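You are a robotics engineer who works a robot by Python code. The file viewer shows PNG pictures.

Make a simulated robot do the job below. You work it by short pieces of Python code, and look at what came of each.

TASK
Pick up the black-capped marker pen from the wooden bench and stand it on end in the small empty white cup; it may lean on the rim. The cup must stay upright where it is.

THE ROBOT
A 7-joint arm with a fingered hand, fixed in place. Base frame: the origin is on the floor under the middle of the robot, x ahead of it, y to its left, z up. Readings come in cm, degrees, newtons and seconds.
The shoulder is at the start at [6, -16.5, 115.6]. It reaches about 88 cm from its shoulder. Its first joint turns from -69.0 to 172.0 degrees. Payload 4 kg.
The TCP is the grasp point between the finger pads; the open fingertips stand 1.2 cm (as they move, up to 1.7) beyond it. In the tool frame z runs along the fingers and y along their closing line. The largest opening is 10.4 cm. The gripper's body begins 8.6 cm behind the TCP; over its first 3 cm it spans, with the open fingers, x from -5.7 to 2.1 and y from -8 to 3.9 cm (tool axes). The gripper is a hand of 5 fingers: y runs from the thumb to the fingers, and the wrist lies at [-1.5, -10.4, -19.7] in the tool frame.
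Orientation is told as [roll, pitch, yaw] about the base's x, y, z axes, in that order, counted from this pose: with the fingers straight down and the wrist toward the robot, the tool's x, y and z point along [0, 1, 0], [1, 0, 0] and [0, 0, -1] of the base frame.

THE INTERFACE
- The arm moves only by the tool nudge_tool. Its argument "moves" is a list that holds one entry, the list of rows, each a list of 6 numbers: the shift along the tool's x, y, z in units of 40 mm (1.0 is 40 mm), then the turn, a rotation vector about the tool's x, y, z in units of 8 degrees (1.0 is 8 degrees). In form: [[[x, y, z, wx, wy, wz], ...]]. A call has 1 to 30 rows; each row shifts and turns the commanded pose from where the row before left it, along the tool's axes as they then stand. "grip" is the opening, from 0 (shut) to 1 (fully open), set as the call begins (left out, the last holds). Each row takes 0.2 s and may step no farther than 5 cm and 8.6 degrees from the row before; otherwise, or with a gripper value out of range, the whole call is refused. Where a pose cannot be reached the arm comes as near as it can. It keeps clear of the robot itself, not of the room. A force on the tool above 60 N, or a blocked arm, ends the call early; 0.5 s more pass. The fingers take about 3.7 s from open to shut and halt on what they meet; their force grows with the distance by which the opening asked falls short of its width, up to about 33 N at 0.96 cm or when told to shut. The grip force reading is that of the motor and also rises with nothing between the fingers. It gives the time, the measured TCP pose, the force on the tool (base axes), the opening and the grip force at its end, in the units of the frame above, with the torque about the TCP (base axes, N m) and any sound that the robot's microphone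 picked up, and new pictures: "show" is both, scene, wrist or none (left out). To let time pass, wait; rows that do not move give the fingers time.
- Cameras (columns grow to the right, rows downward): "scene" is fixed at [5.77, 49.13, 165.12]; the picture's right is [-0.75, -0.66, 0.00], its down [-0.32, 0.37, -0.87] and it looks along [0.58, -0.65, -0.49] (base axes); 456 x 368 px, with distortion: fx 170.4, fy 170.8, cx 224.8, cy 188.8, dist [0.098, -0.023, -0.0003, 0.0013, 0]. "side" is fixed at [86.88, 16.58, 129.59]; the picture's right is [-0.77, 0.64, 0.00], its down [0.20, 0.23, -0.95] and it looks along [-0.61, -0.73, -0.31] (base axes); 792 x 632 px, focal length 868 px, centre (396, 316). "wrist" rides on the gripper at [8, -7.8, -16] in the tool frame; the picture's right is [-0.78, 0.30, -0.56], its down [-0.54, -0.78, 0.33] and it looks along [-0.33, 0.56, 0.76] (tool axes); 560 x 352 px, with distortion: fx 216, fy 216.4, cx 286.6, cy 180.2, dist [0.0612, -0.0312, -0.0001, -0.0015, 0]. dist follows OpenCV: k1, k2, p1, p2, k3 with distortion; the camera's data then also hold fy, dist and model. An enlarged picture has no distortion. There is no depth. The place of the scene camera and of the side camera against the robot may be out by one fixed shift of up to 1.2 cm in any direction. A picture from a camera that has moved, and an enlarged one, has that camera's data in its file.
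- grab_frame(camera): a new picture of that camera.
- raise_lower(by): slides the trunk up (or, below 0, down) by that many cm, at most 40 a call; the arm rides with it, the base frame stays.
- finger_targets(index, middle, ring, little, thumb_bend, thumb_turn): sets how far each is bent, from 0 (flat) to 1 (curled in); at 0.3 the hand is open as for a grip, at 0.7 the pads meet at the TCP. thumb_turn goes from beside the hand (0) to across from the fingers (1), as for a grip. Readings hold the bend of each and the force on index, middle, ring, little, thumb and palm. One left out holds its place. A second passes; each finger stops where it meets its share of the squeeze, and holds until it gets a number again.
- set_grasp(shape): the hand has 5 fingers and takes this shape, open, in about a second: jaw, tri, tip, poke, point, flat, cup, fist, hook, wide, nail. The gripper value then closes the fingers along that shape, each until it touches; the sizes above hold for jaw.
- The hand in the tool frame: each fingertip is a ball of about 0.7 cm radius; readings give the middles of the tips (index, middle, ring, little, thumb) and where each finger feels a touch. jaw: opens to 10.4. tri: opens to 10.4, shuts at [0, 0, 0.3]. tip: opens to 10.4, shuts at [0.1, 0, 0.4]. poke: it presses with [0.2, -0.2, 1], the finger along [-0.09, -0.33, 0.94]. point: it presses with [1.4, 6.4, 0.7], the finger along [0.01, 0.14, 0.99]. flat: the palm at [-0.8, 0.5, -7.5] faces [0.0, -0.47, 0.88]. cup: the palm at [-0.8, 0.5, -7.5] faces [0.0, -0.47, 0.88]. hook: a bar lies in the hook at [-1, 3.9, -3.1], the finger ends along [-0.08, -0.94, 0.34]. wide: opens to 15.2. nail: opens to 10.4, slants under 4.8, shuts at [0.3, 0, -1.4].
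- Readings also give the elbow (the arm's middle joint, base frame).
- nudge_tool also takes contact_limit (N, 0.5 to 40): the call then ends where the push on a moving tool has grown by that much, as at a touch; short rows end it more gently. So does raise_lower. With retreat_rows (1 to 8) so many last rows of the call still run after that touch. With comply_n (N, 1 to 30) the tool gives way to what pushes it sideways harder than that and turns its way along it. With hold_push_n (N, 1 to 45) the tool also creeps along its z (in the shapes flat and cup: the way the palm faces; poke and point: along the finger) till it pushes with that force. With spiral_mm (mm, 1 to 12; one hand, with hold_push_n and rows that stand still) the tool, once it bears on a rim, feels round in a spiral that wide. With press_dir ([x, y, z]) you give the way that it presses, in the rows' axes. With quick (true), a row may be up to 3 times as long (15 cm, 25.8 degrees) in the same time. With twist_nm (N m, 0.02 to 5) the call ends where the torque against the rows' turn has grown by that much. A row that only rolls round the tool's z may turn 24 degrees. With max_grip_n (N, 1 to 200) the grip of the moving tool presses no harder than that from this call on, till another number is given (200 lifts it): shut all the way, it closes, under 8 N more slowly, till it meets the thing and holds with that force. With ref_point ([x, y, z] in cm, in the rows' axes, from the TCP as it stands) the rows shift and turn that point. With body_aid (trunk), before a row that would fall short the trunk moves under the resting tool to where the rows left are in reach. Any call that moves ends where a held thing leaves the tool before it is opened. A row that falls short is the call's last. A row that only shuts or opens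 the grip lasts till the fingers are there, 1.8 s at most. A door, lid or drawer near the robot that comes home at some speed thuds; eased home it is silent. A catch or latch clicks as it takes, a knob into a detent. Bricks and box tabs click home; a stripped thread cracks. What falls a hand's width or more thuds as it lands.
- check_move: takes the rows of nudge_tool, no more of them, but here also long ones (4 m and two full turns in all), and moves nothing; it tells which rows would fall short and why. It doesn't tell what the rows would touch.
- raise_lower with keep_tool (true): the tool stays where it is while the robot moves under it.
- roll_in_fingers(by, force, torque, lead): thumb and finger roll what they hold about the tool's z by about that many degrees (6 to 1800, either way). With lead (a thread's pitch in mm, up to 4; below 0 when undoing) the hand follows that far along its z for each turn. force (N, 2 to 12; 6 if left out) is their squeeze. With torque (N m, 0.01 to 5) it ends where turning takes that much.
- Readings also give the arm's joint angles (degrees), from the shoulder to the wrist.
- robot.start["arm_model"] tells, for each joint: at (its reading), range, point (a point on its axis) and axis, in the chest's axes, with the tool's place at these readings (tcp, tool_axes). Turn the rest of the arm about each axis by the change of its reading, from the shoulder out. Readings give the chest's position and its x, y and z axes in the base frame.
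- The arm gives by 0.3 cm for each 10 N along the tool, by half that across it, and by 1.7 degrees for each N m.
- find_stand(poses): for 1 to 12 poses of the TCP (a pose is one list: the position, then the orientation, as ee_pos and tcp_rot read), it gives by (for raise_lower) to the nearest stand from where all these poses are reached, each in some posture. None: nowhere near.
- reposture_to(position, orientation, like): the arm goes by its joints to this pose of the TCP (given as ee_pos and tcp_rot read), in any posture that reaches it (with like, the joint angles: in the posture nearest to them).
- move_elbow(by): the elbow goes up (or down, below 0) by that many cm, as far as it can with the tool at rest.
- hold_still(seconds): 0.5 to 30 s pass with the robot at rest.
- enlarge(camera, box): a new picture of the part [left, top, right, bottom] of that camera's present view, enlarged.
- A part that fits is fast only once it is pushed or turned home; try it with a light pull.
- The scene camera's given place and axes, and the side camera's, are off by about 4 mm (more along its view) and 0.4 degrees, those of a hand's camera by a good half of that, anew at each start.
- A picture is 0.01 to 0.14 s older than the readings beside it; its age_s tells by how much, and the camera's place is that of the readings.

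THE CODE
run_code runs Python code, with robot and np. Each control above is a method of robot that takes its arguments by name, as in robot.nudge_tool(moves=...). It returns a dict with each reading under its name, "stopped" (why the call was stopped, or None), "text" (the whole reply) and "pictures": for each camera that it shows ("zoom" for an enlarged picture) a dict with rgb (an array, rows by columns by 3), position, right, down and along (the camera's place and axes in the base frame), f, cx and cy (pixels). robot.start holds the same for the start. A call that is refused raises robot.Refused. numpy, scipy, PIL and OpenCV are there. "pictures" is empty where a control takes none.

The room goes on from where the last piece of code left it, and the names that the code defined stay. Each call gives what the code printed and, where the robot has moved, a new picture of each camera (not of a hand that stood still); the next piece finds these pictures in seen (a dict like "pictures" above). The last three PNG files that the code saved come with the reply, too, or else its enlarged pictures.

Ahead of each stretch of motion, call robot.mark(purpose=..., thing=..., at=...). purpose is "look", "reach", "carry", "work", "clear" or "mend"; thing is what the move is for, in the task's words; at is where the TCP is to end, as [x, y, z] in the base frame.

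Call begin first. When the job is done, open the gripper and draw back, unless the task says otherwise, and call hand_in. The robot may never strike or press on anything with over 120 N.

Request:
begin()

```text
The code runs in /workdir/runs/start0.
clock: 0.0
ee_pos: [29.69, -41.61, 125.26]
tcp_rot: [0.0, 0.0, 0.1]
ft_force: [1.0, 0.3, -0.8]
ft_torque: [0.05, 0.0, -0.03]
opening: 10.37
gripper_force: 0.0
shape: jaw
bend: [0.3, 0.3, 0.3, 0.3, 0.3, 0.97]
finger forces: [0.0, 0.1, 0.1, 0.0, 0.1, 0.0]
fingertips: [[0.6, 5.75, 0.32], [-1.08, 5.94, 0.4], [-2.84, 6.0, -0.04], [-4.34, 5.76, -1.91], [0.0, -5.9, 0.22]]
joint angles: [62.1, 109.1, -11.5, 109.4, 111.2, -97.7, 14.5]
elbow: [-2.57, -48.62, 122.1]
trunk travel left (down, up): [-65.1, 25.9]
chest position: [0.09, -0.42, 115.71]
chest axes: [[1.0, 0.0, -0.0003], [0.0, 1.0, 0.004], [0.0003, -0.004, 1.0]]
at 0 s; pictures: scene, wrist, side
```

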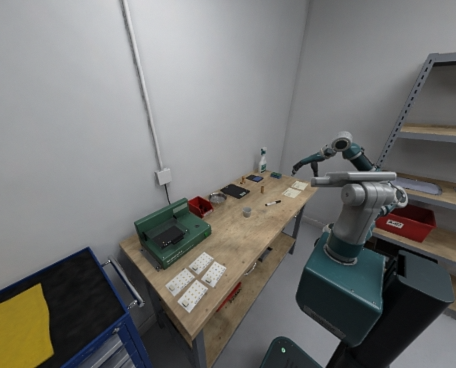

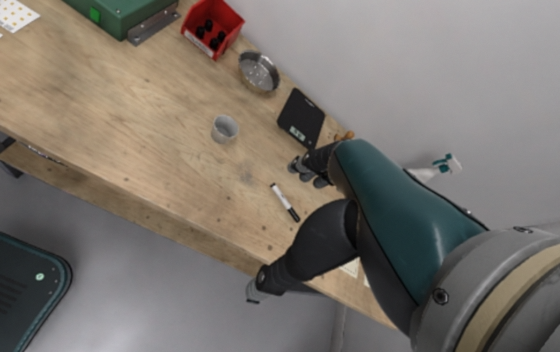

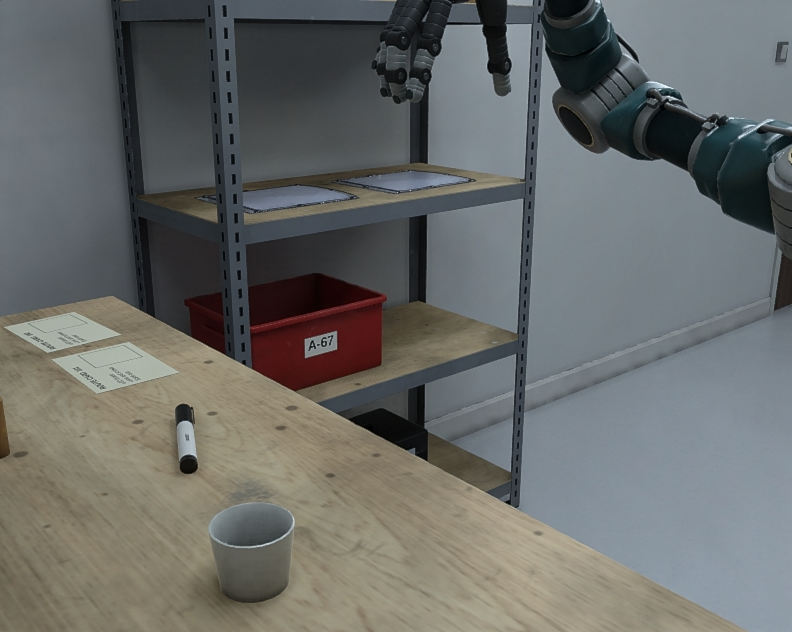

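```python
from PIL import Image
import json
print(robot.start.keys())
for k,v in robot.start['pictures'].items():
    print(k,{a:b for a,b in v.items() if a!='rgb'})
print(robot.start['arm_model'])
z1=robot.enlarge(camera='side',box=[130,380,250,490])
z2=robot.enlarge(camera='side',box=[180,480,330,620])
z3=robot.enlarge(camera='wrist',box=[190,100,330,240])
for z in (z1,z2,z3):
    print({a:b for a,b in z['pictures']['zoom'].items() if a!='rgb'}, z['pictures']['zoom']['rgb'].shape)
```

```text
dict_keys(['stopped', 'text', 'clock', 'ee_pos', 'tcp_rot', 'ft_force', 'ft_torque', 'opening', 'gripper_force', 'shape', 'bend', 'finger forces', 'fingertips', 'joint angles', 'elbow', 'trunk travel left (down, up)', 'chest position', 'chest axes', 'pictures', 'arm_model'])
scene {'position': array([  5.77,  49.13, 165.12]), 'right': array([-0.7486, -0.663 ,  0.    ]), 'down': array([-0.3246,  0.3665, -0.8719]), 'along': array([ 0.5781, -0.6527, -0.4896]), 'f': 170.4, 'cx': 224.8, 'cy': 188.8, 'fy': 170.8, 'dist': array([ 0.098 , -0.023 , -0.0003,  0.0013,  0.    ]), 'model': 'radial', 'age_s': 0.1}
wrist {'position': array([ 21.76, -33.61, 141.15]), 'right': array([ 0.2962, -0.7764,  0.5563]), 'down': array([-0.7764, -0.5349, -0.3332]), 'along': array([ 0.5563, -0.3333, -0.7612]), 'f': 216.0, 'cx': 286.6, 'cy': 180.2, 'fy': 216.4, 'dist': array([ 0.0612, -0.0312, -0.0001, -0.0015,  0.    ]), 'model': 'radial', 'age_s': 0.014}
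side {'position': array([ 86.88,  16.58, 129.59]), 'right': array([-0.7651,  0.6439,  0.    ]), 'down': array([ 0.1966,  0.2336, -0.9522]), 'along': array([-0.6131, -0.7286, -0.3053]), 'f': 868.2, 'cx': 396.0, 'cy': 316.0, 'age_s': 0.094}
{'at': [62.07, 109.15, -11.49, 109.36, 111.22, -97.65, 14.53], 'range': [[-66.0, 170.0], [-23.0, 147.0], [-147.0, 147.0], [2.0, 144.0], [-164.0, 164.0], [-115.0, 115.0], [-172.0, 172.0]], 'point': [[5.97, -9.04, 0.03], [5.97, -16.03, 0.06], [3.01, -25.66, 1.66], [-2.64, -48.26, 6.96], [4.25, -47.48, 14.76], [19.17, -41.94, 29.6], [22.49, -41.98, 25.21]], 'axis': [[0.0, -1.0, 0.004], [-0.4681, -0.0036, -0.8837], [-0.2898, -0.9441, 0.1573], [-0.7249, 0.3239, 0.608], [0.6857, 0.2543, 0.682], [0.2005, -0.9667, 0.1588], [0.6021, -0.0062, -0.7984]], 'slides': [False, False, False, False, False, False, False], 'tcp': [29.63, -40.6, 9.87], 'tool_axes': [[-0.0003, 1.0, -0.008], [1.0, 0.0003, 0.0004], [0.0004, -0.008, -1.0]]}
{'position': array([ 86.88,  16.58, 129.59]), 'right': array([-0.7651,  0.6439,  0.    ]), 'down': array([ 0.1966,  0.2336, -0.9522]), 'along': array([-0.6131, -0.7286, -0.3053]), 'f': 4988.2, 'cx': 1579.6, 'cy': -367.7, 'age_s': 0.094} (632, 792, 3)
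{'position': array([ 86.88,  16.58, 129.59]), 'right': array([-0.7651,  0.6439,  0.    ]), 'down': array([ 0.1966,  0.2336, -0.9522]), 'along': array([-0.6131, -0.7286, -0.3053]), 'f': 3919.3, 'cx': 1032.5, 'cy': -740.3, 'age_s': 0.094} (632, 792, 3)
{'position': array([ 21.76, -33.61, 141.15]), 'right': array([ 0.2962, -0.7764,  0.5563]), 'down': array([-0.7764, -0.5349, -0.3332]), 'along': array([ 0.5563, -0.3333, -0.7612]), 'f': 544.9, 'cx': 345.5, 'cy': 200.0, 'age_s': 0.014} (350, 560, 3)
at 0 s; pictures: 002_zoom.png, 003_zoom.png, 004_zoom.png
```

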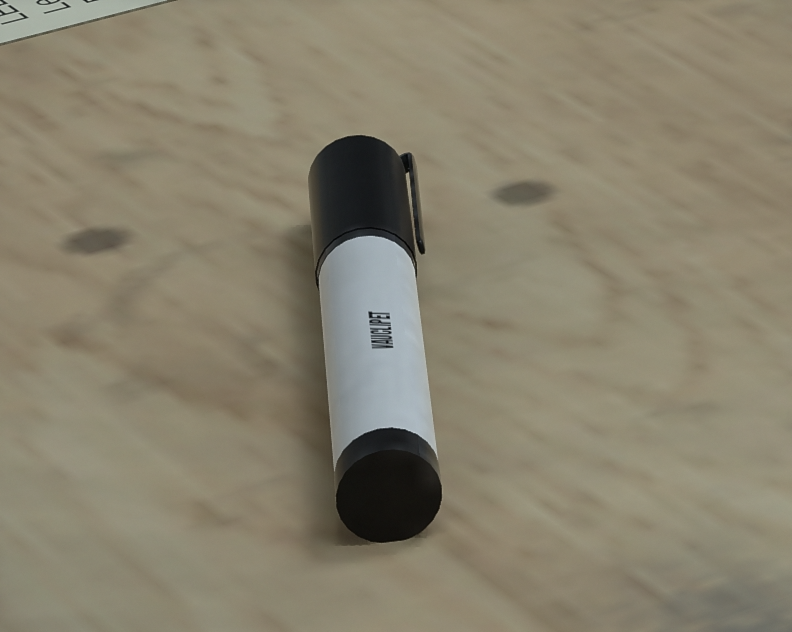

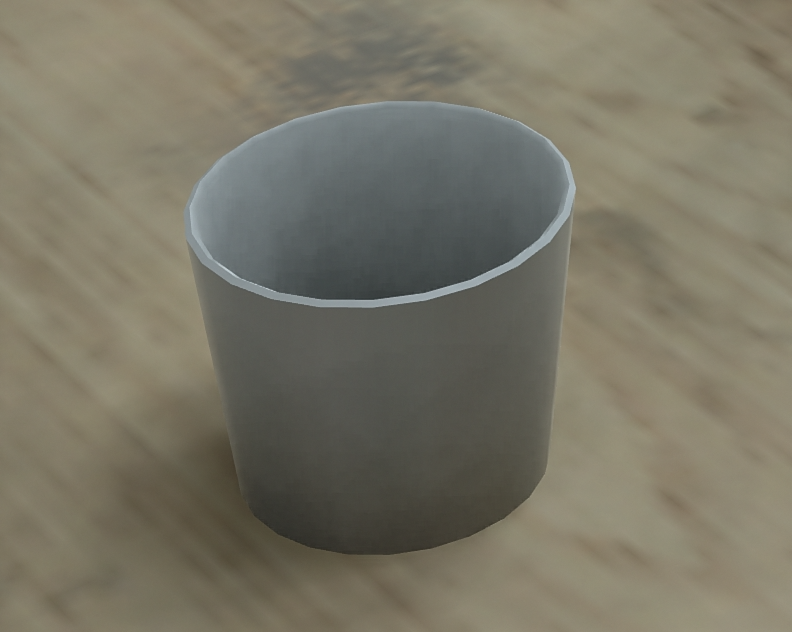

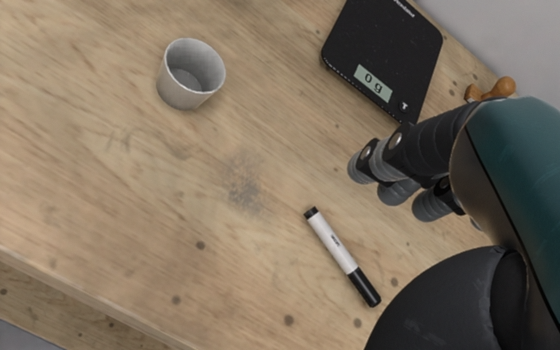

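```python
z4=robot.enlarge(camera='wrist',box=[255,175,315,230])
z5=robot.enlarge(camera='wrist',box=[195,100,255,155])
z6=robot.enlarge(camera='scene',box=[230,180,300,230])
def ray(p,u,v):
    if 'dist' in p and p.get('dist') is not None:
        import cv2
        K=np.array([[p['f'],0,p['cx']],[0,p['fy'],p['cy']],[0,0,1]])
        x,y=cv2.undistortPoints(np.array([[[u,v]]],float),K,np.array(p['dist'],float))[0,0]
    else:
        x=(u-p['cx'])/p['f'];y=(v-p['cy'])/p['f']
    d=np.array(p['along'])+x*np.array(p['right'])+y*np.array(p['down'])
    return np.array(p['position'],float),d/np.linalg.norm(d)
def tri(*rs):
    A=np.zeros((3,3));b=np.zeros(3)
    for o,d in rs:
        M=np.eye(3)-np.outer(d,d);A+=M;b+=M@o
    X=np.linalg.solve(A,b)
    return X,[round(float(np.linalg.norm(np.cross(X-o,d))),2) for o,d in rs]
def onz(r,z):
    o,d=r;return o+d*(z-o[2])/d[2]
def proj(p,X):
    q=np.array(X,float)-p['position']
    x=q@p['right']/(q@p['along']);y=q@p['down']/(q@p['along'])
    if 'dist' in p:
        k1,k2,p1,p2,k3=p['dist'];r2=x*x+y*y;s=1+k1*r2+k2*r2*r2+k3*r2**3
        x,y=x*s+2*p1*x*y+p2*(r2+2*x*x),y*s+p1*(r2+2*y*y)+2*p2*x*y
    return np.stack([p['cx']+p['f']*x,p['cy']+p.get('fy',p['f'])*y],-1)
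Z=lambda z:z['pictures']['zoom']
```

```text
at 0 s; pictures: 005_zoom.png, 006_zoom.png, 007_zoom.png
```

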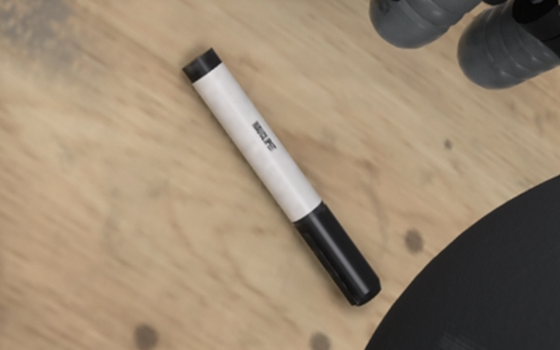

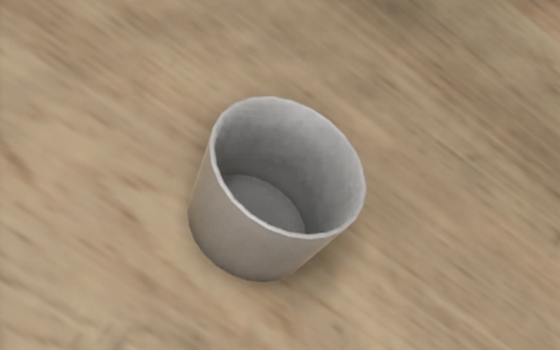

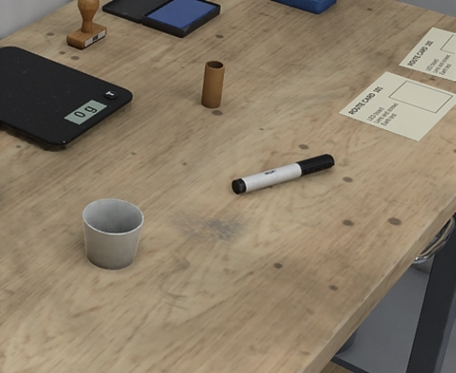

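```python
np.set_printoptions(precision=2,suppress=True)
def T(name,*a):
    rs=[ray(Z(z),u,v) for z,u,v in a]
    print(name,tri(*rs), [tri(rs[i],rs[j])[0] for i in range(len(rs)) for j in range(i)] if len(rs)>2 else '')
T('tail',(z1,389,494),(z4,198,60),(z6,237,186))
T('cap',(z1,357,178),(z4,367,294),(z6,331,161))
T('logo',(z1,381,330),(z4,264,136),(z6,269,173))
T('cuprim',(z2,380,203),(z5,288,167),(z6,113.5,215.5))
T('cupbase',(z2,394,474),(z6,112,253))
for zt in (90,92,94,96):
  print(zt,[onz(ray(Z(z1),*uv),zt) for uv in [(524,192),(97,240)]],[onz(ray(Z(z4),*uv),zt) for uv in [(413,241),(319,341),(146,335)]])
```

```text
tail (array([ 54.16, -52.12,  90.88]), [0.42, 0.31, 0.49]) [array([ 54.4 , -51.96,  91.13]), array([ 54.05, -52.85,  90.49]), array([ 53.81, -51.71,  91.12])]
cap (array([ 48.58, -64.25,  90.78]), [0.43, 0.4, 0.58]) [array([ 48.88, -63.98,  91.07]), array([ 48.37, -65.17,  90.36]), array([ 48.15, -63.59,  91.2 ])]
logo (array([ 52.23, -56.08,  91.67]), [0.48, 0.25, 0.51]) [array([ 52.42, -55.96,  91.98]), array([ 52.12, -56.65,  91.38]), array([ 52.06, -55.85,  91.59])]
cuprim (array([ 58.44, -33.19,  95.06]), [0.46, 0.34, 0.51]) [array([ 58.71, -33.07,  95.31]), array([ 58.37, -33.86,  94.61]), array([ 58.09, -32.89,  95.22])]
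cupbase (array([ 58.34, -34.07,  89.39]), [0.2, 0.2]) 
90 [array([ 45.66, -63.98,  90.  ]), array([ 52.89, -67.2 ,  90.  ])] [array([ 53.05, -66.04,  90.  ]), array([ 45.96, -62.73,  90.  ]), array([ 42.17, -54.79,  90.  ])]
92 [array([ 47.74, -59.91,  92.  ]), array([ 54.6 , -62.96,  92.  ])] [array([ 51.82, -64.77,  92.  ]), array([ 45.01, -61.59,  92.  ]), array([ 41.37, -53.97,  92.  ])]
94 [array([ 49.82, -55.84,  94.  ]), array([ 56.32, -58.73,  94.  ])] [array([ 50.6, -63.5,  94. ]), array([ 44.06, -60.45,  94.  ]), array([ 40.58, -53.14,  94.  ])]
96 [array([ 51.91, -51.77,  96.  ]), array([ 58.04, -54.5 ,  96.  ])] [array([ 49.38, -62.24,  96.  ]), array([ 43.12, -59.31,  96.  ]), array([ 39.78, -52.31,  96.  ])]
at 0 s; pictures: none, as the robot has not moved
```

```python
from scipy.optimize import least_squares
import cv2
p=Z(z2)
rim_out=[(185,213),(191,190),(217,161),(249,138),(293,118),(340,106),(390,101),(440,103),(485,110),(521,122),(551,141),(570,163),(576,188),(569,214),(550,240),(518,265),(475,286),(425,300),(372,307),(318,306),(269,298),(228,282),(199,261),(186,238)]
base=[(247,508),(272,530),(308,546),(352,554),(396,554),(440,547),(481,534),(514,515),(537,492)]
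def fitc(pts,z,p):
    P=np.array([onz(ray(p,*uv),z) for uv in pts])
    r=least_squares(lambda c:np.hypot(P[:,0]-c[0],P[:,1]-c[1])-c[2],[P[:,0].mean(),P[:,1].mean(),3])
    return r.x,np.std(r.fun)
for z in (95,95.3,95.6,96): print('rim',z,fitc(rim_out,z,p))
for z in (89.5,89.8,90,90.2,90.5): print('base',z,fitc(base,z,p))
rw=[(210,143),(215,122),(232,104),(255,97),(285,98),(320,113),(348,139),(362,167),(366,190),(358,214),(338,231),(310,238),(280,232),(250,215),(226,191),(213,166)]
bw=[(189,215),(195,239),(212,262),(238,277),(264,282),(288,276)]
for z in (95,95.3,95.6,96): print('w rim',z,fitc(rw,z,Z(z5)))
for z in (89.5,89.8,90,90.2,90.5): print('w base',z,fitc(bw,z,Z(z5)))
# marker diameter
X=np.array([54.4,-51.96,91.13]);print('dia',106/Z(z1)['f']*((X-p['position'])@p['along']))
X=np.array([49,-63.7,91.13]);print('cap dia',96/Z(z1)['f']*((X-p['position'])@p['along']))
# bench edge
s=robot.start['pictures']['side']
print([onz(ray(s,*uv),90.1) for uv in [(113,296),(400,448),(740,630)]])
z7=robot.enlarge(camera='side',box=[350,0,560,130])
z8=robot.enlarge(camera='wrist',box=[280,200,310,228])
z9=robot.enlarge(camera='scene',box=[200,130,400,290])
```

```text
rim 95 (array([ 58.44, -33.97,   3.2 ]), np.float64(0.01724186318568837))
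rim 95.3 (array([ 58.69, -33.53,   3.18]), np.float64(0.017092324042708027))
rim 95.6 (array([ 58.93, -33.09,   3.15]), np.float64(0.016942784899728138))
rim 96 (array([ 59.26, -32.51,   3.11]), np.float64(0.016743399375754364))
base 89.5 (array([ 58.02, -34.62,   2.71]), np.float64(0.014955330363419717))
base 89.8 (array([ 58.24, -34.24,   2.69]), np.float64(0.014843417190337122))
base 90 (array([ 58.38, -33.98,   2.68]), np.float64(0.014768808408279942))
base 90.2 (array([ 58.52, -33.72,   2.67]), np.float64(0.014694199626220034))
base 90.5 (array([ 58.74, -33.34,   2.65]), np.float64(0.014582286453133949))
w rim 95 (array([ 58.82, -32.94,   3.18]), np.float64(0.018295980872626814))
w rim 95.3 (array([ 58.58, -32.94,   3.16]), np.float64(0.0181770470858053))
w rim 95.6 (array([ 58.34, -32.94,   3.14]), np.float64(0.01805811329898292))
w rim 96 (array([ 58.02, -32.95,   3.12]), np.float64(0.017899534916555916))
w base 89.5 (array([ 59.13, -32.96,   2.57]), np.float64(0.010891520944696363))
w base 89.8 (array([ 58.91, -32.97,   2.56]), np.float64(0.010828259448405706))
w base 90 (array([ 58.77, -32.97,   2.55]), np.float64(0.010786085117546704))
w base 90.2 (array([ 58.62, -32.97,   2.54]), np.float64(0.010743910786685193))
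w base 90.5 (array([ 58.4 , -32.98,   2.52]), np.float64(0.010680649290394889))
dia 1.7338756304879517
cap dia 1.798639810753378
[array([  35.56, -114.96,   90.1 ]), array([ 35.4 , -43.97,  90.1 ]), array([35.51, -7.06, 90.1 ])]
at 0 s; pictures: 008_zoom.png, 009_zoom.png, 010_zoom.png
```

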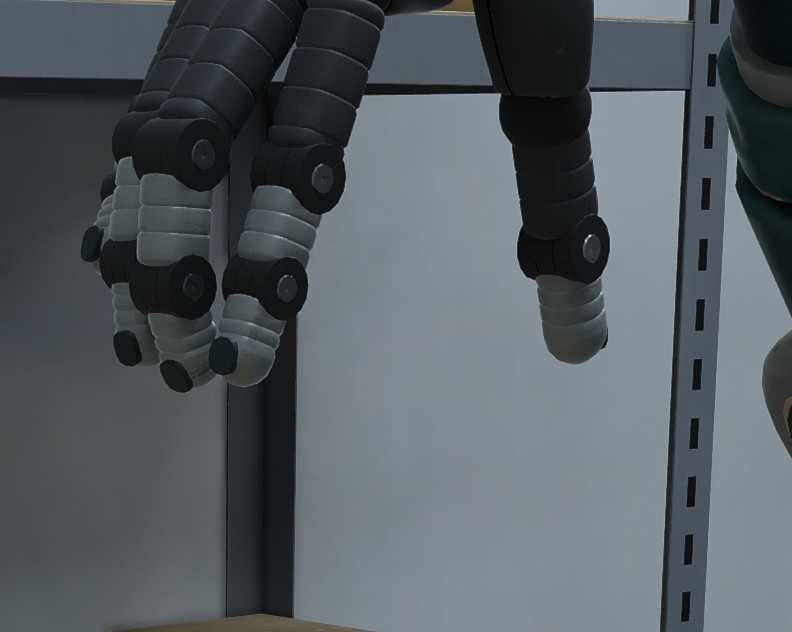

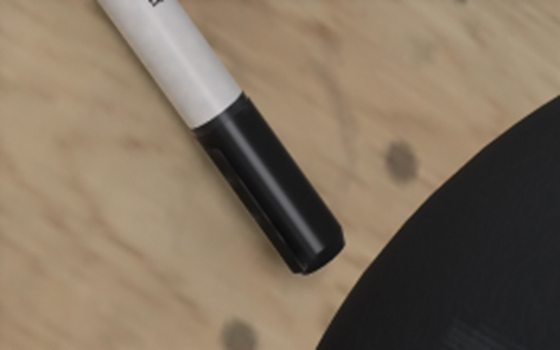

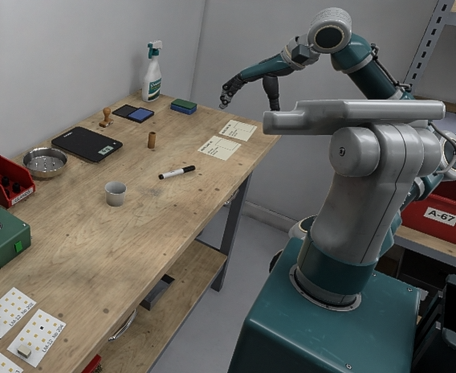

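```python
from scipy.spatial.transform import Rotation as Ro, Slerp
R0=np.array([[0,1,0],[1,0,0],[0,0,-1.]]).T
def RofE(e): return Ro.from_euler('xyz',e,degrees=True).as_matrix()@R0
def EofR(R): return Ro.from_matrix(R@R0.T).as_euler('xyz',degrees=True)
def pose(r): return np.array(r['ee_pos'],float),RofE(r['tcp_rot'])
def rows_of(ps):
    rows=[]
    for (p0,Ra),(p1,Rb) in zip(ps[:-1],ps[1:]):
        rows.append([float(v) for v in np.r_[Ra.T@(p1-p0)/4,np.degrees(Ro.from_matrix(Ra.T@Rb).as_rotvec())/8]])
    return rows
def slerp(Ra,Rb,t): return Ra@Ro.from_rotvec(t*Ro.from_matrix(Ra.T@Rb).as_rotvec()).as_matrix()
def bez(P,t):
    P=[np.array(q,float) for q in P]
    while len(P)>1: P=[a*(1-t)+b*t for a,b in zip(P[:-1],P[1:])]
    return P[0]
ease=lambda t:0.5-0.5*np.cos(np.pi*np.clip(t,0,1))
def mx(rows):
    a=np.array(rows);return (np.linalg.norm(a[:,:3],axis=1).max()*4,np.linalg.norm(a[:,3:],axis=1).max()*8)
def Rplace(phi,dn):
    f,d=np.radians(phi),np.radians(dn)
    z=np.array([np.cos(f)*np.cos(d),np.sin(f)*np.cos(d),-np.sin(d)]);x=np.array([np.cos(f)*np.sin(d),np.sin(f)*np.sin(d),np.cos(d)])
    return np.array([x,np.cross(z,x),z]).T
p0,Rs=pose(robot.start)
for t in robot.start['fingertips']: print(proj(Z(z7),p0+Rs@np.array(t)),proj(Z(z9),p0+Rs@np.array(t)))
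am=robot.start['arm_model']
def fk(q,chest=np.array(robot.start['chest position']),CA=np.array(robot.start['chest axes']).T):
    R=np.eye(3);t=np.zeros(3);pts=[]
    for i in range(7):
        a=np.array(am['axis'][i]);a=a/np.linalg.norm(a);c=np.array(am['point'][i])
        pts.append(chest+CA@(R@c+t))
        Ri=Ro.from_rotvec(a*np.radians(q[i]-am['at'][i])).as_matrix()
        t=R@(c-Ri@c)+t;R=R@Ri
    return chest+CA@(R@np.array(am['tcp'])+t),CA@R@np.array(am['tool_axes']).T,np.array(pts)
rng=np.array(am['range'])
def ik(p,R,q0):
    def f(q):
        a,B,_=fk(q);return np.r_[a-p,np.degrees(Ro.from_matrix(B.T@R).as_rotvec())*.5,0.003*(q-q0)]
    r=least_squares(f,np.clip(q0,rng[:,0]+1.1,rng[:,1]-1.1),bounds=(rng[:,0]+1,rng[:,1]-1));return r.x,np.abs(r.fun[:6]).max()
tail=onz(ray(Z(z4),198,60),91.1);cap=onz(ray(Z(z4),368,297),91.1)
u=(tail-cap)/np.linalg.norm(tail-cap);yaw=np.degrees(np.arctan2(u[1],u[0]))-90
print(tail,cap,np.linalg.norm(tail-cap),yaw)
g=tail-2.5*u;Rg=RofE([0,0,yaw])
pre=g+[0,0,7]
ps=[(bez([p0,pre+[0,0,12],pre],ease(t)),slerp(Rs,Rg,ease(t))) for t in np.linspace(0,1,18)]
rows=rows_of(ps);print(mx(rows))
print(robot.check_move(moves=[rows])['text'])
q=np.array(am['at'])
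for pp,RR in ps+[(g,Rg)]: q,e=ik(pp,RR,q)
print(q,e,fk(q)[2][3:]);qg=q
for phi in (15,30,45,60):
    Rp=Rplace(phi,16);pl=np.array([58.6,-33,90.7])+0.7*np.array([np.cos(np.radians(phi)),np.sin(np.radians(phi)),0])+10.7*Rp[:,0]
    q=qg
    for t in np.linspace(0,1,15): q,e=ik(bez([g,g+[0,0,18],pl+[0,0,8]],t),slerp(Rg,Rp,t),q)
    q,e=ik(pl,Rp,q)
    print(phi,pl,q,round(e,2),fk(q)[2][[3,5,6]].tolist(),np.degrees(Ro.from_matrix(Rg.T@Rp).magnitude()))
    print(robot.check_move(moves=[rows_of([(p0,Rs),(pre,Rg),(g,Rg),(pre,Rg),(pl+[0,0,8],Rp),(pl,Rp)])])['text'])
```

```text
[273.24 355.34] [222.58 105.71]
[218.83 355.79] [224.59 103.57]
[168.03 333.11] [227.65  99.55]
[135.07 248.84] [232.66  90.76]
[602.08 331.59] [275.66 119.2 ]
[ 54.2  -51.78  91.1 ] [ 48.56 -63.85  91.1 ] 13.320379409007643 -25.042144409846614
(np.float64(3.94601101907075), np.float64(2.3198244180859713))
every row is in reach
fingertips at the last pose, as now bent (base frame): [[58.6, -55.9, 97.8], [58.0, -57.4, 97.7], [57.3, -59.0, 98.1], [56.5, -60.3, 100.0], [47.8, -51.4, 97.9]]
[ 35.05  81.32 -35.68  86.52  64.11 -56.75  32.42] 0.0004971429901290717 [[ 11.   -49.89 111.49]
 [ 21.29 -51.59 111.11]
 [ 43.04 -50.98 110.82]
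 [ 46.04 -52.39 106.43]]
15 [ 62.12 -32.06 100.99] [ 34.03  66.14 -43.55 117.37  -5.38 -66.45 161.3 ] 0.0 [[15.66179158278159, -46.99324431581155, 104.06403055396005], [40.70147164860502, -26.98308866679156, 104.97339752772093], [45.64389383082543, -29.085470561327156, 103.76978857704731]] 87.23957306670724
every row is in reach
fingertips at the last pose, as now bent (base frame): [[64.1, -37.5, 101.5], [63.7, -37.7, 99.8], [62.9, -37.9, 98.3], [60.7, -38.3, 97.4], [60.8, -26.2, 100.9]]
30 [ 61.76 -31.18 100.99] [ 28.22  73.52 -39.05 115.68  -1.34 -44.13 160.24] 0.0 [[12.558718378714133, -48.702979095079286, 106.8675496624117], [39.75447775593383, -31.820441101102524, 104.97389469131849], [45.07259720012374, -32.5721329421394, 103.77027122746398]] 80.76070786040442
every row is in reach
fingertips at the last pose, as now bent (base frame): [[65.1, -35.9, 101.5], [64.8, -36.2, 99.8], [64.1, -36.6, 98.3], [62.0, -37.5, 97.4], [59.0, -25.9, 100.9]]
45 [ 61.18 -30.42 100.99] [ 13.44  72.83 -20.65 110.27  17.11 -22.17 137.31] 0.0 [[10.36524356118969, -48.73489264327572, 105.71774528028672], [40.09171143413886, -36.73539967683433, 104.97315014377827], [45.42379709050375, -36.088483861024535, 103.77045037648698]] 76.27084548856547
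every row is in reach
fingertips at the last pose, as now bent (base frame): [[65.6, -34.1, 101.5], [65.4, -34.5, 99.8], [64.8, -35.1, 98.3], [63.1, -36.5, 97.4], [57.2, -26.0, 100.9]]
60 [ 60.42 -29.84 100.99] [ 21.74  77.16 -30.34 101.73 103.68  -8.32  52.57] 0.0 [[10.823265862860552, -49.38382713453325, 108.40719732462932], [41.68487382735995, -41.38264549870942, 104.98229628682873], [46.67027942623813, -39.388600585695265, 103.77164295951002]] 74.14218888910662
every row is in reach
fingertips at the last pose, as now bent (base frame): [[65.7, -32.3, 101.5], [65.6, -32.6, 99.8], [65.2, -33.4, 98.3], [63.9, -35.2, 97.4], [55.4, -26.6, 100.9]]
at 0 s; pictures: scene, wrist, side
```

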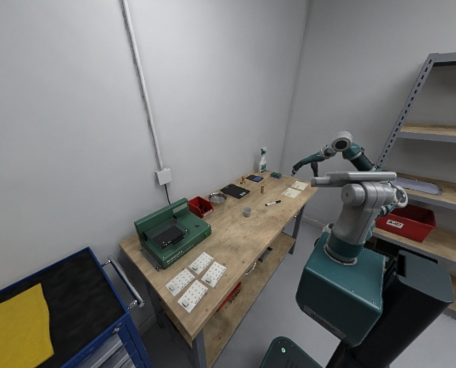

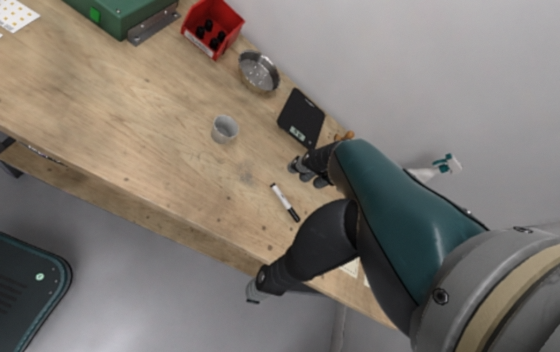

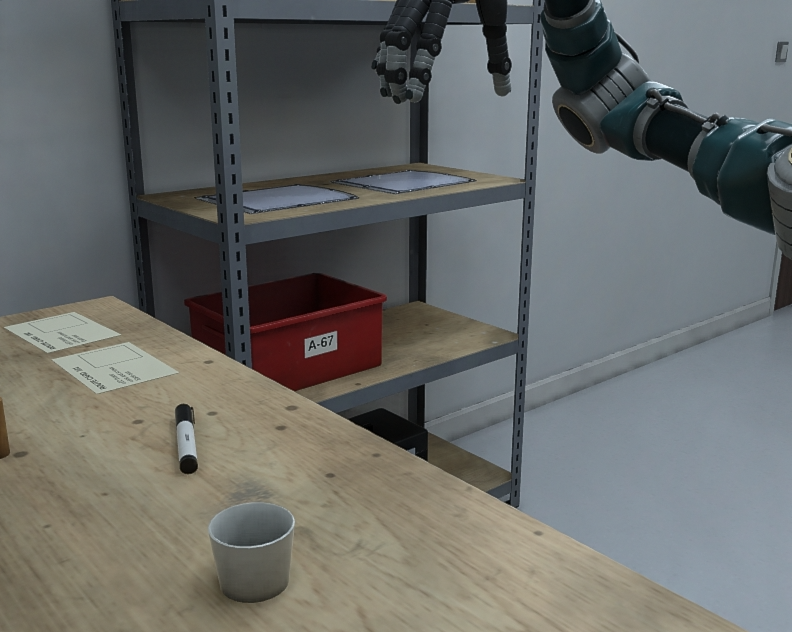

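```python
print('tube',onz(ray(Z(z6),211,104),90.1))
pre=g+[0,0,5]
robot.mark(purpose='reach',thing='black-capped marker pen',at=[float(v) for v in g])
r=robot.set_grasp(shape='tri');print(r['text'])
p0,Rs=pose(r)
ps=[(bez([p0,pre+[0,0,14],pre],ease(t)),slerp(Rs,Rg,ease(t))) for t in np.linspace(0,1,18)]
rows=rows_of(ps);print(mx(rows))
r=robot.nudge_tool(moves=[rows],grip=0.42);print(r['text'])
cmd=ps[-1]
```

```text
tube [ 66.1 -67.2  90.1]
clock: 0.9
ee_pos: [29.71, -41.61, 125.28]
tcp_rot: [0.1, 0.0, 0.1]
ft_force: [0.1, 0.5, 0.1]
ft_torque: [0.04, -0.01, 0.02]
opening: 10.23
gripper_force: 0.1
shape: tri
bend: [0.31, 0.3, 0.92, 0.92, 0.3, 0.97]
finger forces: [0.0, 0.1, 0.0, 0.1, 0.0, 0.0]
fingertips: [[0.81, 5.74, 0.3], [-0.85, 5.87, 0.4], [-2.43, -0.8, -5.0], [-3.65, -1.0, -5.68], [0.0, -5.9, 0.22]]
joint angles: [62.0, 109.1, -11.4, 109.3, 111.2, -97.7, 14.6]
elbow: [-2.57, -48.62, 122.1]
trunk travel left (down, up): [-65.1, 25.9]
chest position: [0.09, -0.41, 115.71]
chest axes: [[1.0, 0.0, -0.0002], [0.0, 1.0, 0.004], [0.0002, -0.004, 1.0]]
(np.float64(4.014810820018566), np.float64(2.3198424719668282))
clock: 5.3
ee_pos: [53.11, -53.98, 96.21]
tcp_rot: [0.0, 0.1, -25.1]
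ft_force: [-0.2, 0.4, -0.2]
ft_torque: [0.01, 0.02, 0.01]
opening: 4.39
gripper_force: 0.1
shape: tri
bend: [0.53, 0.53, 0.95, 0.96, 0.53, 1.0]
finger forces: [0.1, 0.0, 0.0, 0.0, 0.1, 0.1]
fingertips: [[0.94, 2.78, 0.33], [-0.95, 2.86, 0.36], [-2.55, -0.75, -5.45], [-3.68, -0.77, -6.21], [-0.02, -2.97, 0.33]]
joint angles: [39.5, 81.7, -31.8, 88.3, 65.2, -65.1, 30.5]
elbow: [11.16, -50.07, 112.2]
joints allow a turn about the tool's z of: [140.0, -90.0]
trunk travel left (down, up): [-65.1, 25.9]
chest position: [0.18, -0.5, 115.58]
chest axes: [[1.0, 0.0, -0.0016], [0.0, 1.0, 0.0044], [0.0016, -0.0044, 1.0]]
at 5 s; pictures: scene, wrist, side
```

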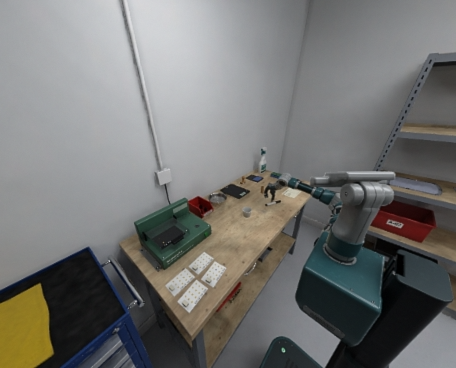

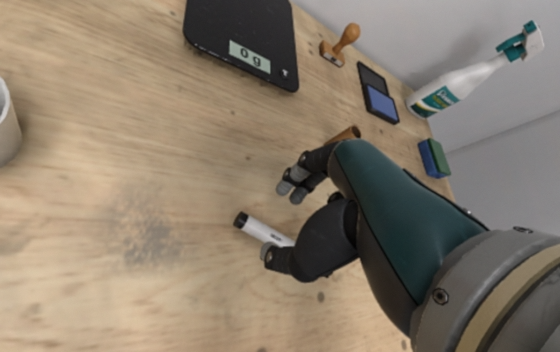

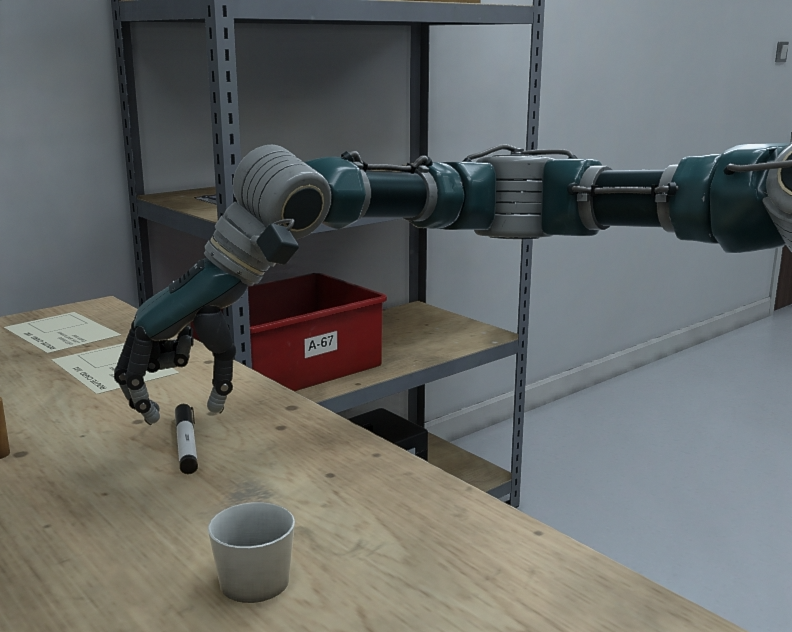

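```python
rpre=r;wpre=seen['wrist']
a1=robot.enlarge(camera='side',box=[110,370,260,490])
a2=robot.enlarge(camera='wrist',box=[210,170,330,280])
a3=robot.enlarge(camera='scene',box=[250,175,295,215])
pc,Rc=pose(r)
for t in r['fingertips']: print([proj(Z(a),pc+Rc@np.array(t)) for a in (a1,a2,a3)])
print('tail',[proj(Z(a),tail) for a in (a1,a2,a3)])
print('cap',[proj(Z(a),cap) for a in (a1,a2,a3)])
```

```text
[array([261.07, 251.57]), array([314.4 ,  64.27]), array([165.81, 203.99])]
[array([255.81, 211.43]), array([363.38,  94.68]), array([184.45, 198.98])]
[array([ 433.01, -138.09]), array([529.57, 197.12]), array([237.55, 154.11])]
[array([ 428.48, -197.14]), array([591.99, 216.38]), array([250.79, 143.03])]
[array([587.25, 195.72]), array([273.45, 265.79]), array([218.73, 236.82])]
tail [array([441.73, 514.47]), array([170.07, 152.72]), array([163.1 , 274.03])]
cap [array([412.39, 218.83]), array([468.07, 318.94]), array([295.25, 238.28])]
at 5 s; pictures: 020_zoom.png, 021_zoom.png, 022_zoom.png
```

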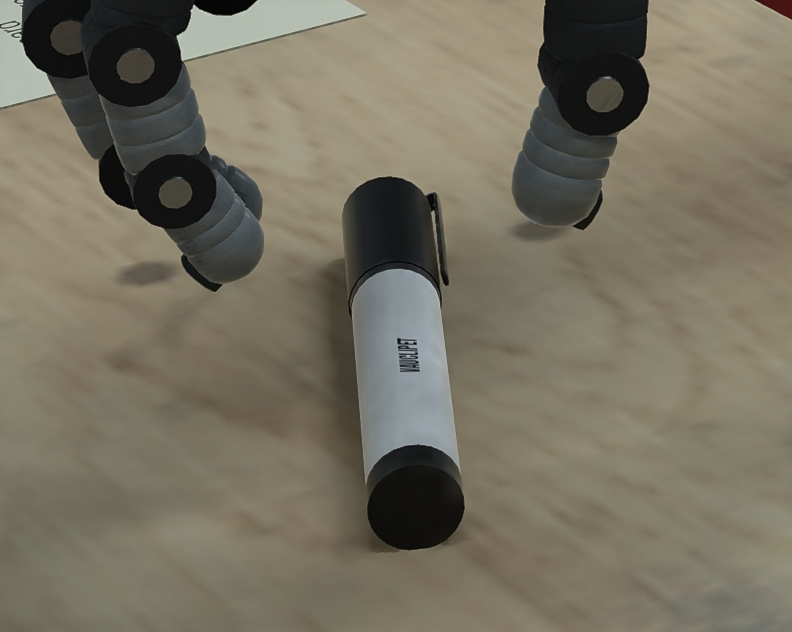

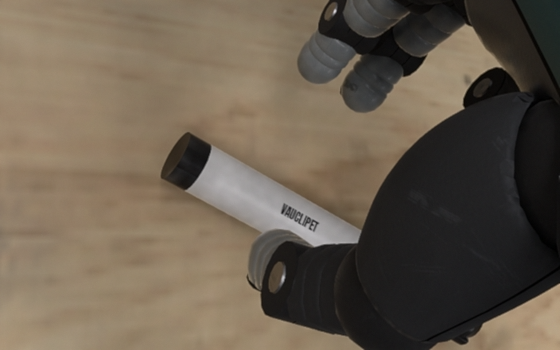

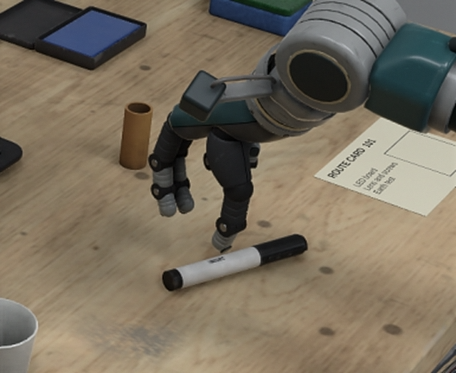

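```python
def shift_for(p,X,duv):
    d=(X-p['position'])@p['along'];return -(duv[0]*p['right']+duv[1]*p['down'])*d/p['f']
SH={'side':shift_for(Z(a1),pc,(-32.5,-9)),'scene':shift_for(Z(a3),pc,(2,4.7))}
print(SH)
def C(z,cam):
    p=dict(Z(z));p['position']=p['position']+SH[cam];return p
tl,e=tri(ray(C(a1,'side'),416,507),ray(Z(a2),175,155),ray(C(a3,'scene'),170,281),ray(Z(z4),198,60));print(tl,e)
print(tri(ray(C(a1,'side'),416,507),ray(C(a3,'scene'),170,281)),tri(ray(Z(a2),175,155),ray(Z(z4),198,60)),tri(ray(C(a1,'side'),416,507),ray(Z(a2),175,155)))
cp,e=tri(ray(C(a1,'side'),386,214),ray(C(a3,'scene'),302,243),ray(Z(z4),368,297));print(cp,e)
print(tri(ray(C(z2,'side'),380,203),ray(Z(z5),288,167),ray(C(z6,'scene'),113.5,215.5)))
print(Rc.T@(tl-pc),Rc.T@(cp-pc))
```

```text
{'side': array([-0.42,  0.41, -0.15]), 'scene': array([ 0.24, -0.03,  0.33])}
[ 54.05 -51.89  91.03] [0.05, 0.13, 0.25, 0.19]
(array([ 53.91, -52.13,  90.83]), [0.01, 0.01]) (array([ 54.07, -51.78,  91.33]), [0.08, 0.08]) (array([ 54.09, -51.93,  91.01]), [0.08, 0.08])
[ 48.43 -63.96  91.05] [0.09, 0.23, 0.18]
(array([ 58.32, -32.97,  95.25]), [0.08, 0.15, 0.18])
[ 2.3  -0.03  5.18] [-11.03   0.01   5.16]
at 5 s; pictures: none, as the robot has not moved
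```

```python
g=tl-2.5*u;g[2]=91.3
robot.mark(purpose='reach',thing='black-capped marker pen',at=[float(v) for v in g])
ps=[(pc+(g-pc)*t,Rc) for t in (0,.25,.5,.72,.88,.96,1)]
r=robot.nudge_tool(moves=[rows_of(ps)],grip=0.3,contact_limit=3);print(r['text'])
b1=robot.enlarge(camera='side',box=[125,400,255,500])
b2=robot.enlarge(camera='wrist',box=[220,160,340,270])
```

```text
clock: 8.0
ee_pos: [52.99, -54.14, 91.21]
tcp_rot: [0.0, 0.1, -25.1]
ft_force: [-0.1, 0.2, -0.2]
ft_torque: [0.02, 0.0, 0.0]
opening: 3.06
gripper_force: 0.0
shape: tri
bend: [0.58, 0.58, 0.95, 0.96, 0.58, 1.0]
finger forces: [0.0, 0.0, 0.1, 0.1, 0.1, 0.1]
fingertips: [[0.81, 2.34, 0.49], [-0.83, 2.22, 0.4], [-2.55, -0.75, -5.45], [-3.64, -0.81, -6.15], [0.08, -2.37, 0.27]]
joint angles: [33.9, 81.8, -34.1, 87.8, 63.9, -57.5, 33.1]
elbow: [10.67, -50.14, 111.72]
joints allow a turn about the tool's z of: [140.0, -90.0]
trunk travel left (down, up): [-65.1, 25.9]
chest position: [0.18, -0.5, 115.58]
chest axes: [[1.0, 0.0, -0.0016], [0.0, 1.0, 0.0044], [0.0016, -0.0044, 1.0]]
at 8 s; pictures: scene, wrist, side, 024_zoom.png, 025_zoom.png
```

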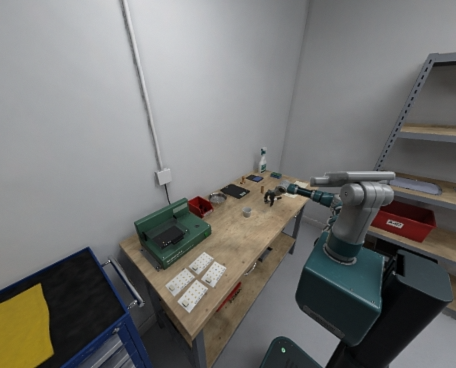

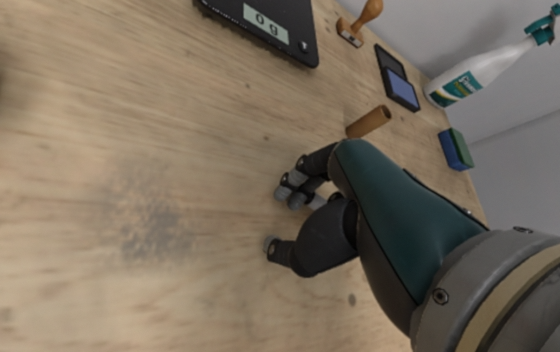

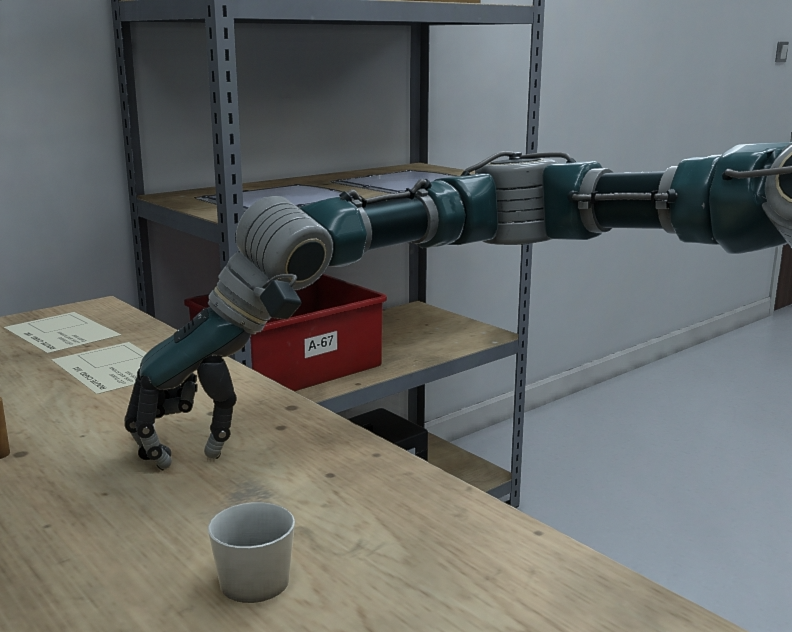

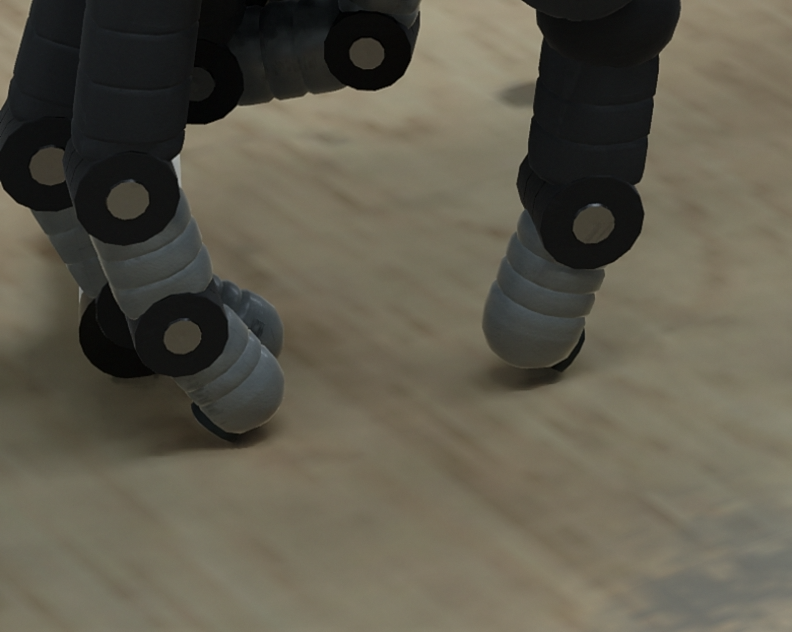

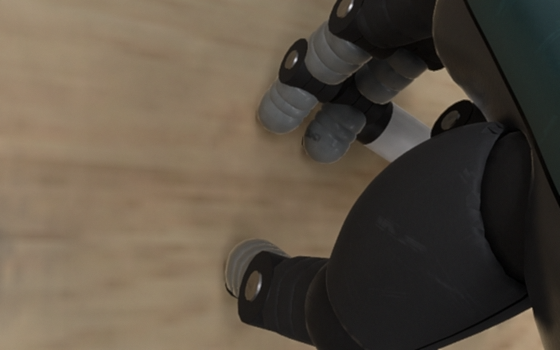

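```python
print(r['stopped'])
b3=robot.enlarge(camera='scene',box=[250,178,295,218])
b4=robot.enlarge(camera='wrist',box=[280,170,350,225])
b5=robot.enlarge(camera='side',box=[90,380,220,480])
```

```text
None
at 8 s; pictures: 027_zoom.png, 028_zoom.png, 029_zoom.png
```

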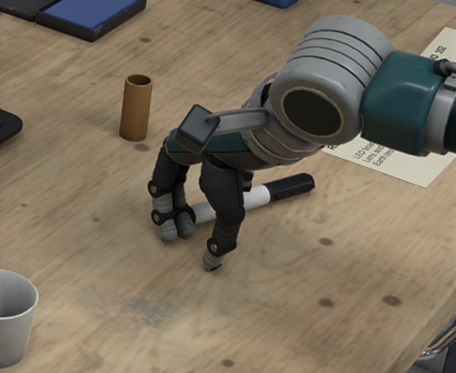

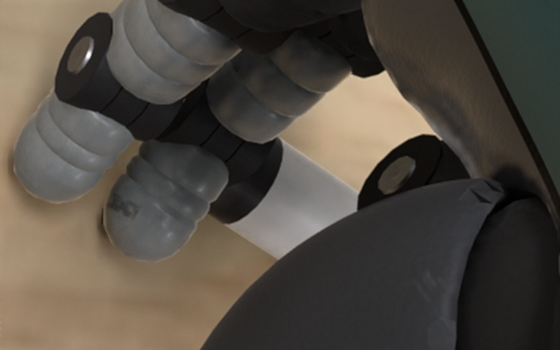

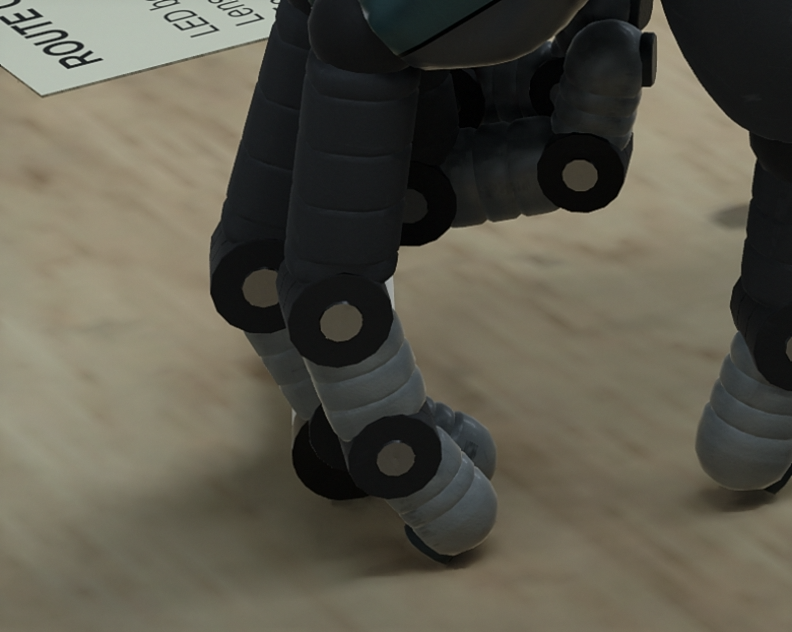

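```python
pc,Rc=pose(r)
zc=91.03
t_s=onz(ray(C(b5,'side'),341,450),zc)
t_w=onz(ray(Z(b4),255,181),zc)   # black/white edge, 0.8 cm from tail end
c_s=onz(ray(C(b3,'scene'),310,181),zc)
m_s=onz(ray(C(b3,'scene'),266,194),zc)
e_s=onz(ray(C(b3,'scene'),192,214.5),zc)
w2=onz(ray(Z(b4),310,219),zc)
for n,X in dict(t_s=t_s,t_w=t_w,w2=w2,c_s=c_s,m_s=m_s,e_s=e_s).items(): print(n,X,Rc.T@(X-pc))
for uv in [(170,281),(180,278),(257,256.5),(302,243)]: print('before',onz(ray(C(a3,'scene'),*uv),zc))
b6=robot.enlarge(camera='scene',box=[264,194,284,206])
Image.fromarray(Z(b6)['rgb']).resize((1368,1104),Image.BICUBIC).save('m.png');print(Z(b6)['rgb'].shape)
```

```text
t_s [ 55.87 -57.16  91.03] [-1.51  3.89  0.17]
t_w [ 55.37 -58.03  91.03] [-2.52  3.8   0.17]
w2 [ 54.85 -59.14  91.03] [-3.74  3.8   0.17]
c_s [ 50.18 -69.67  91.03] [-15.26   4.04   0.17]
m_s [ 52.07 -65.19  91.03] [-10.39   3.86   0.17]
e_s [ 55.26 -58.08  91.03] [-2.61  3.73  0.17]
before [ 53.78 -51.85  91.03]
before [ 53.38 -52.76  91.03]
before [ 50.16 -59.8   91.03]
before [ 48.28 -64.19  91.03]
(373, 456, 3)
at 8 s; pictures: m.png
```

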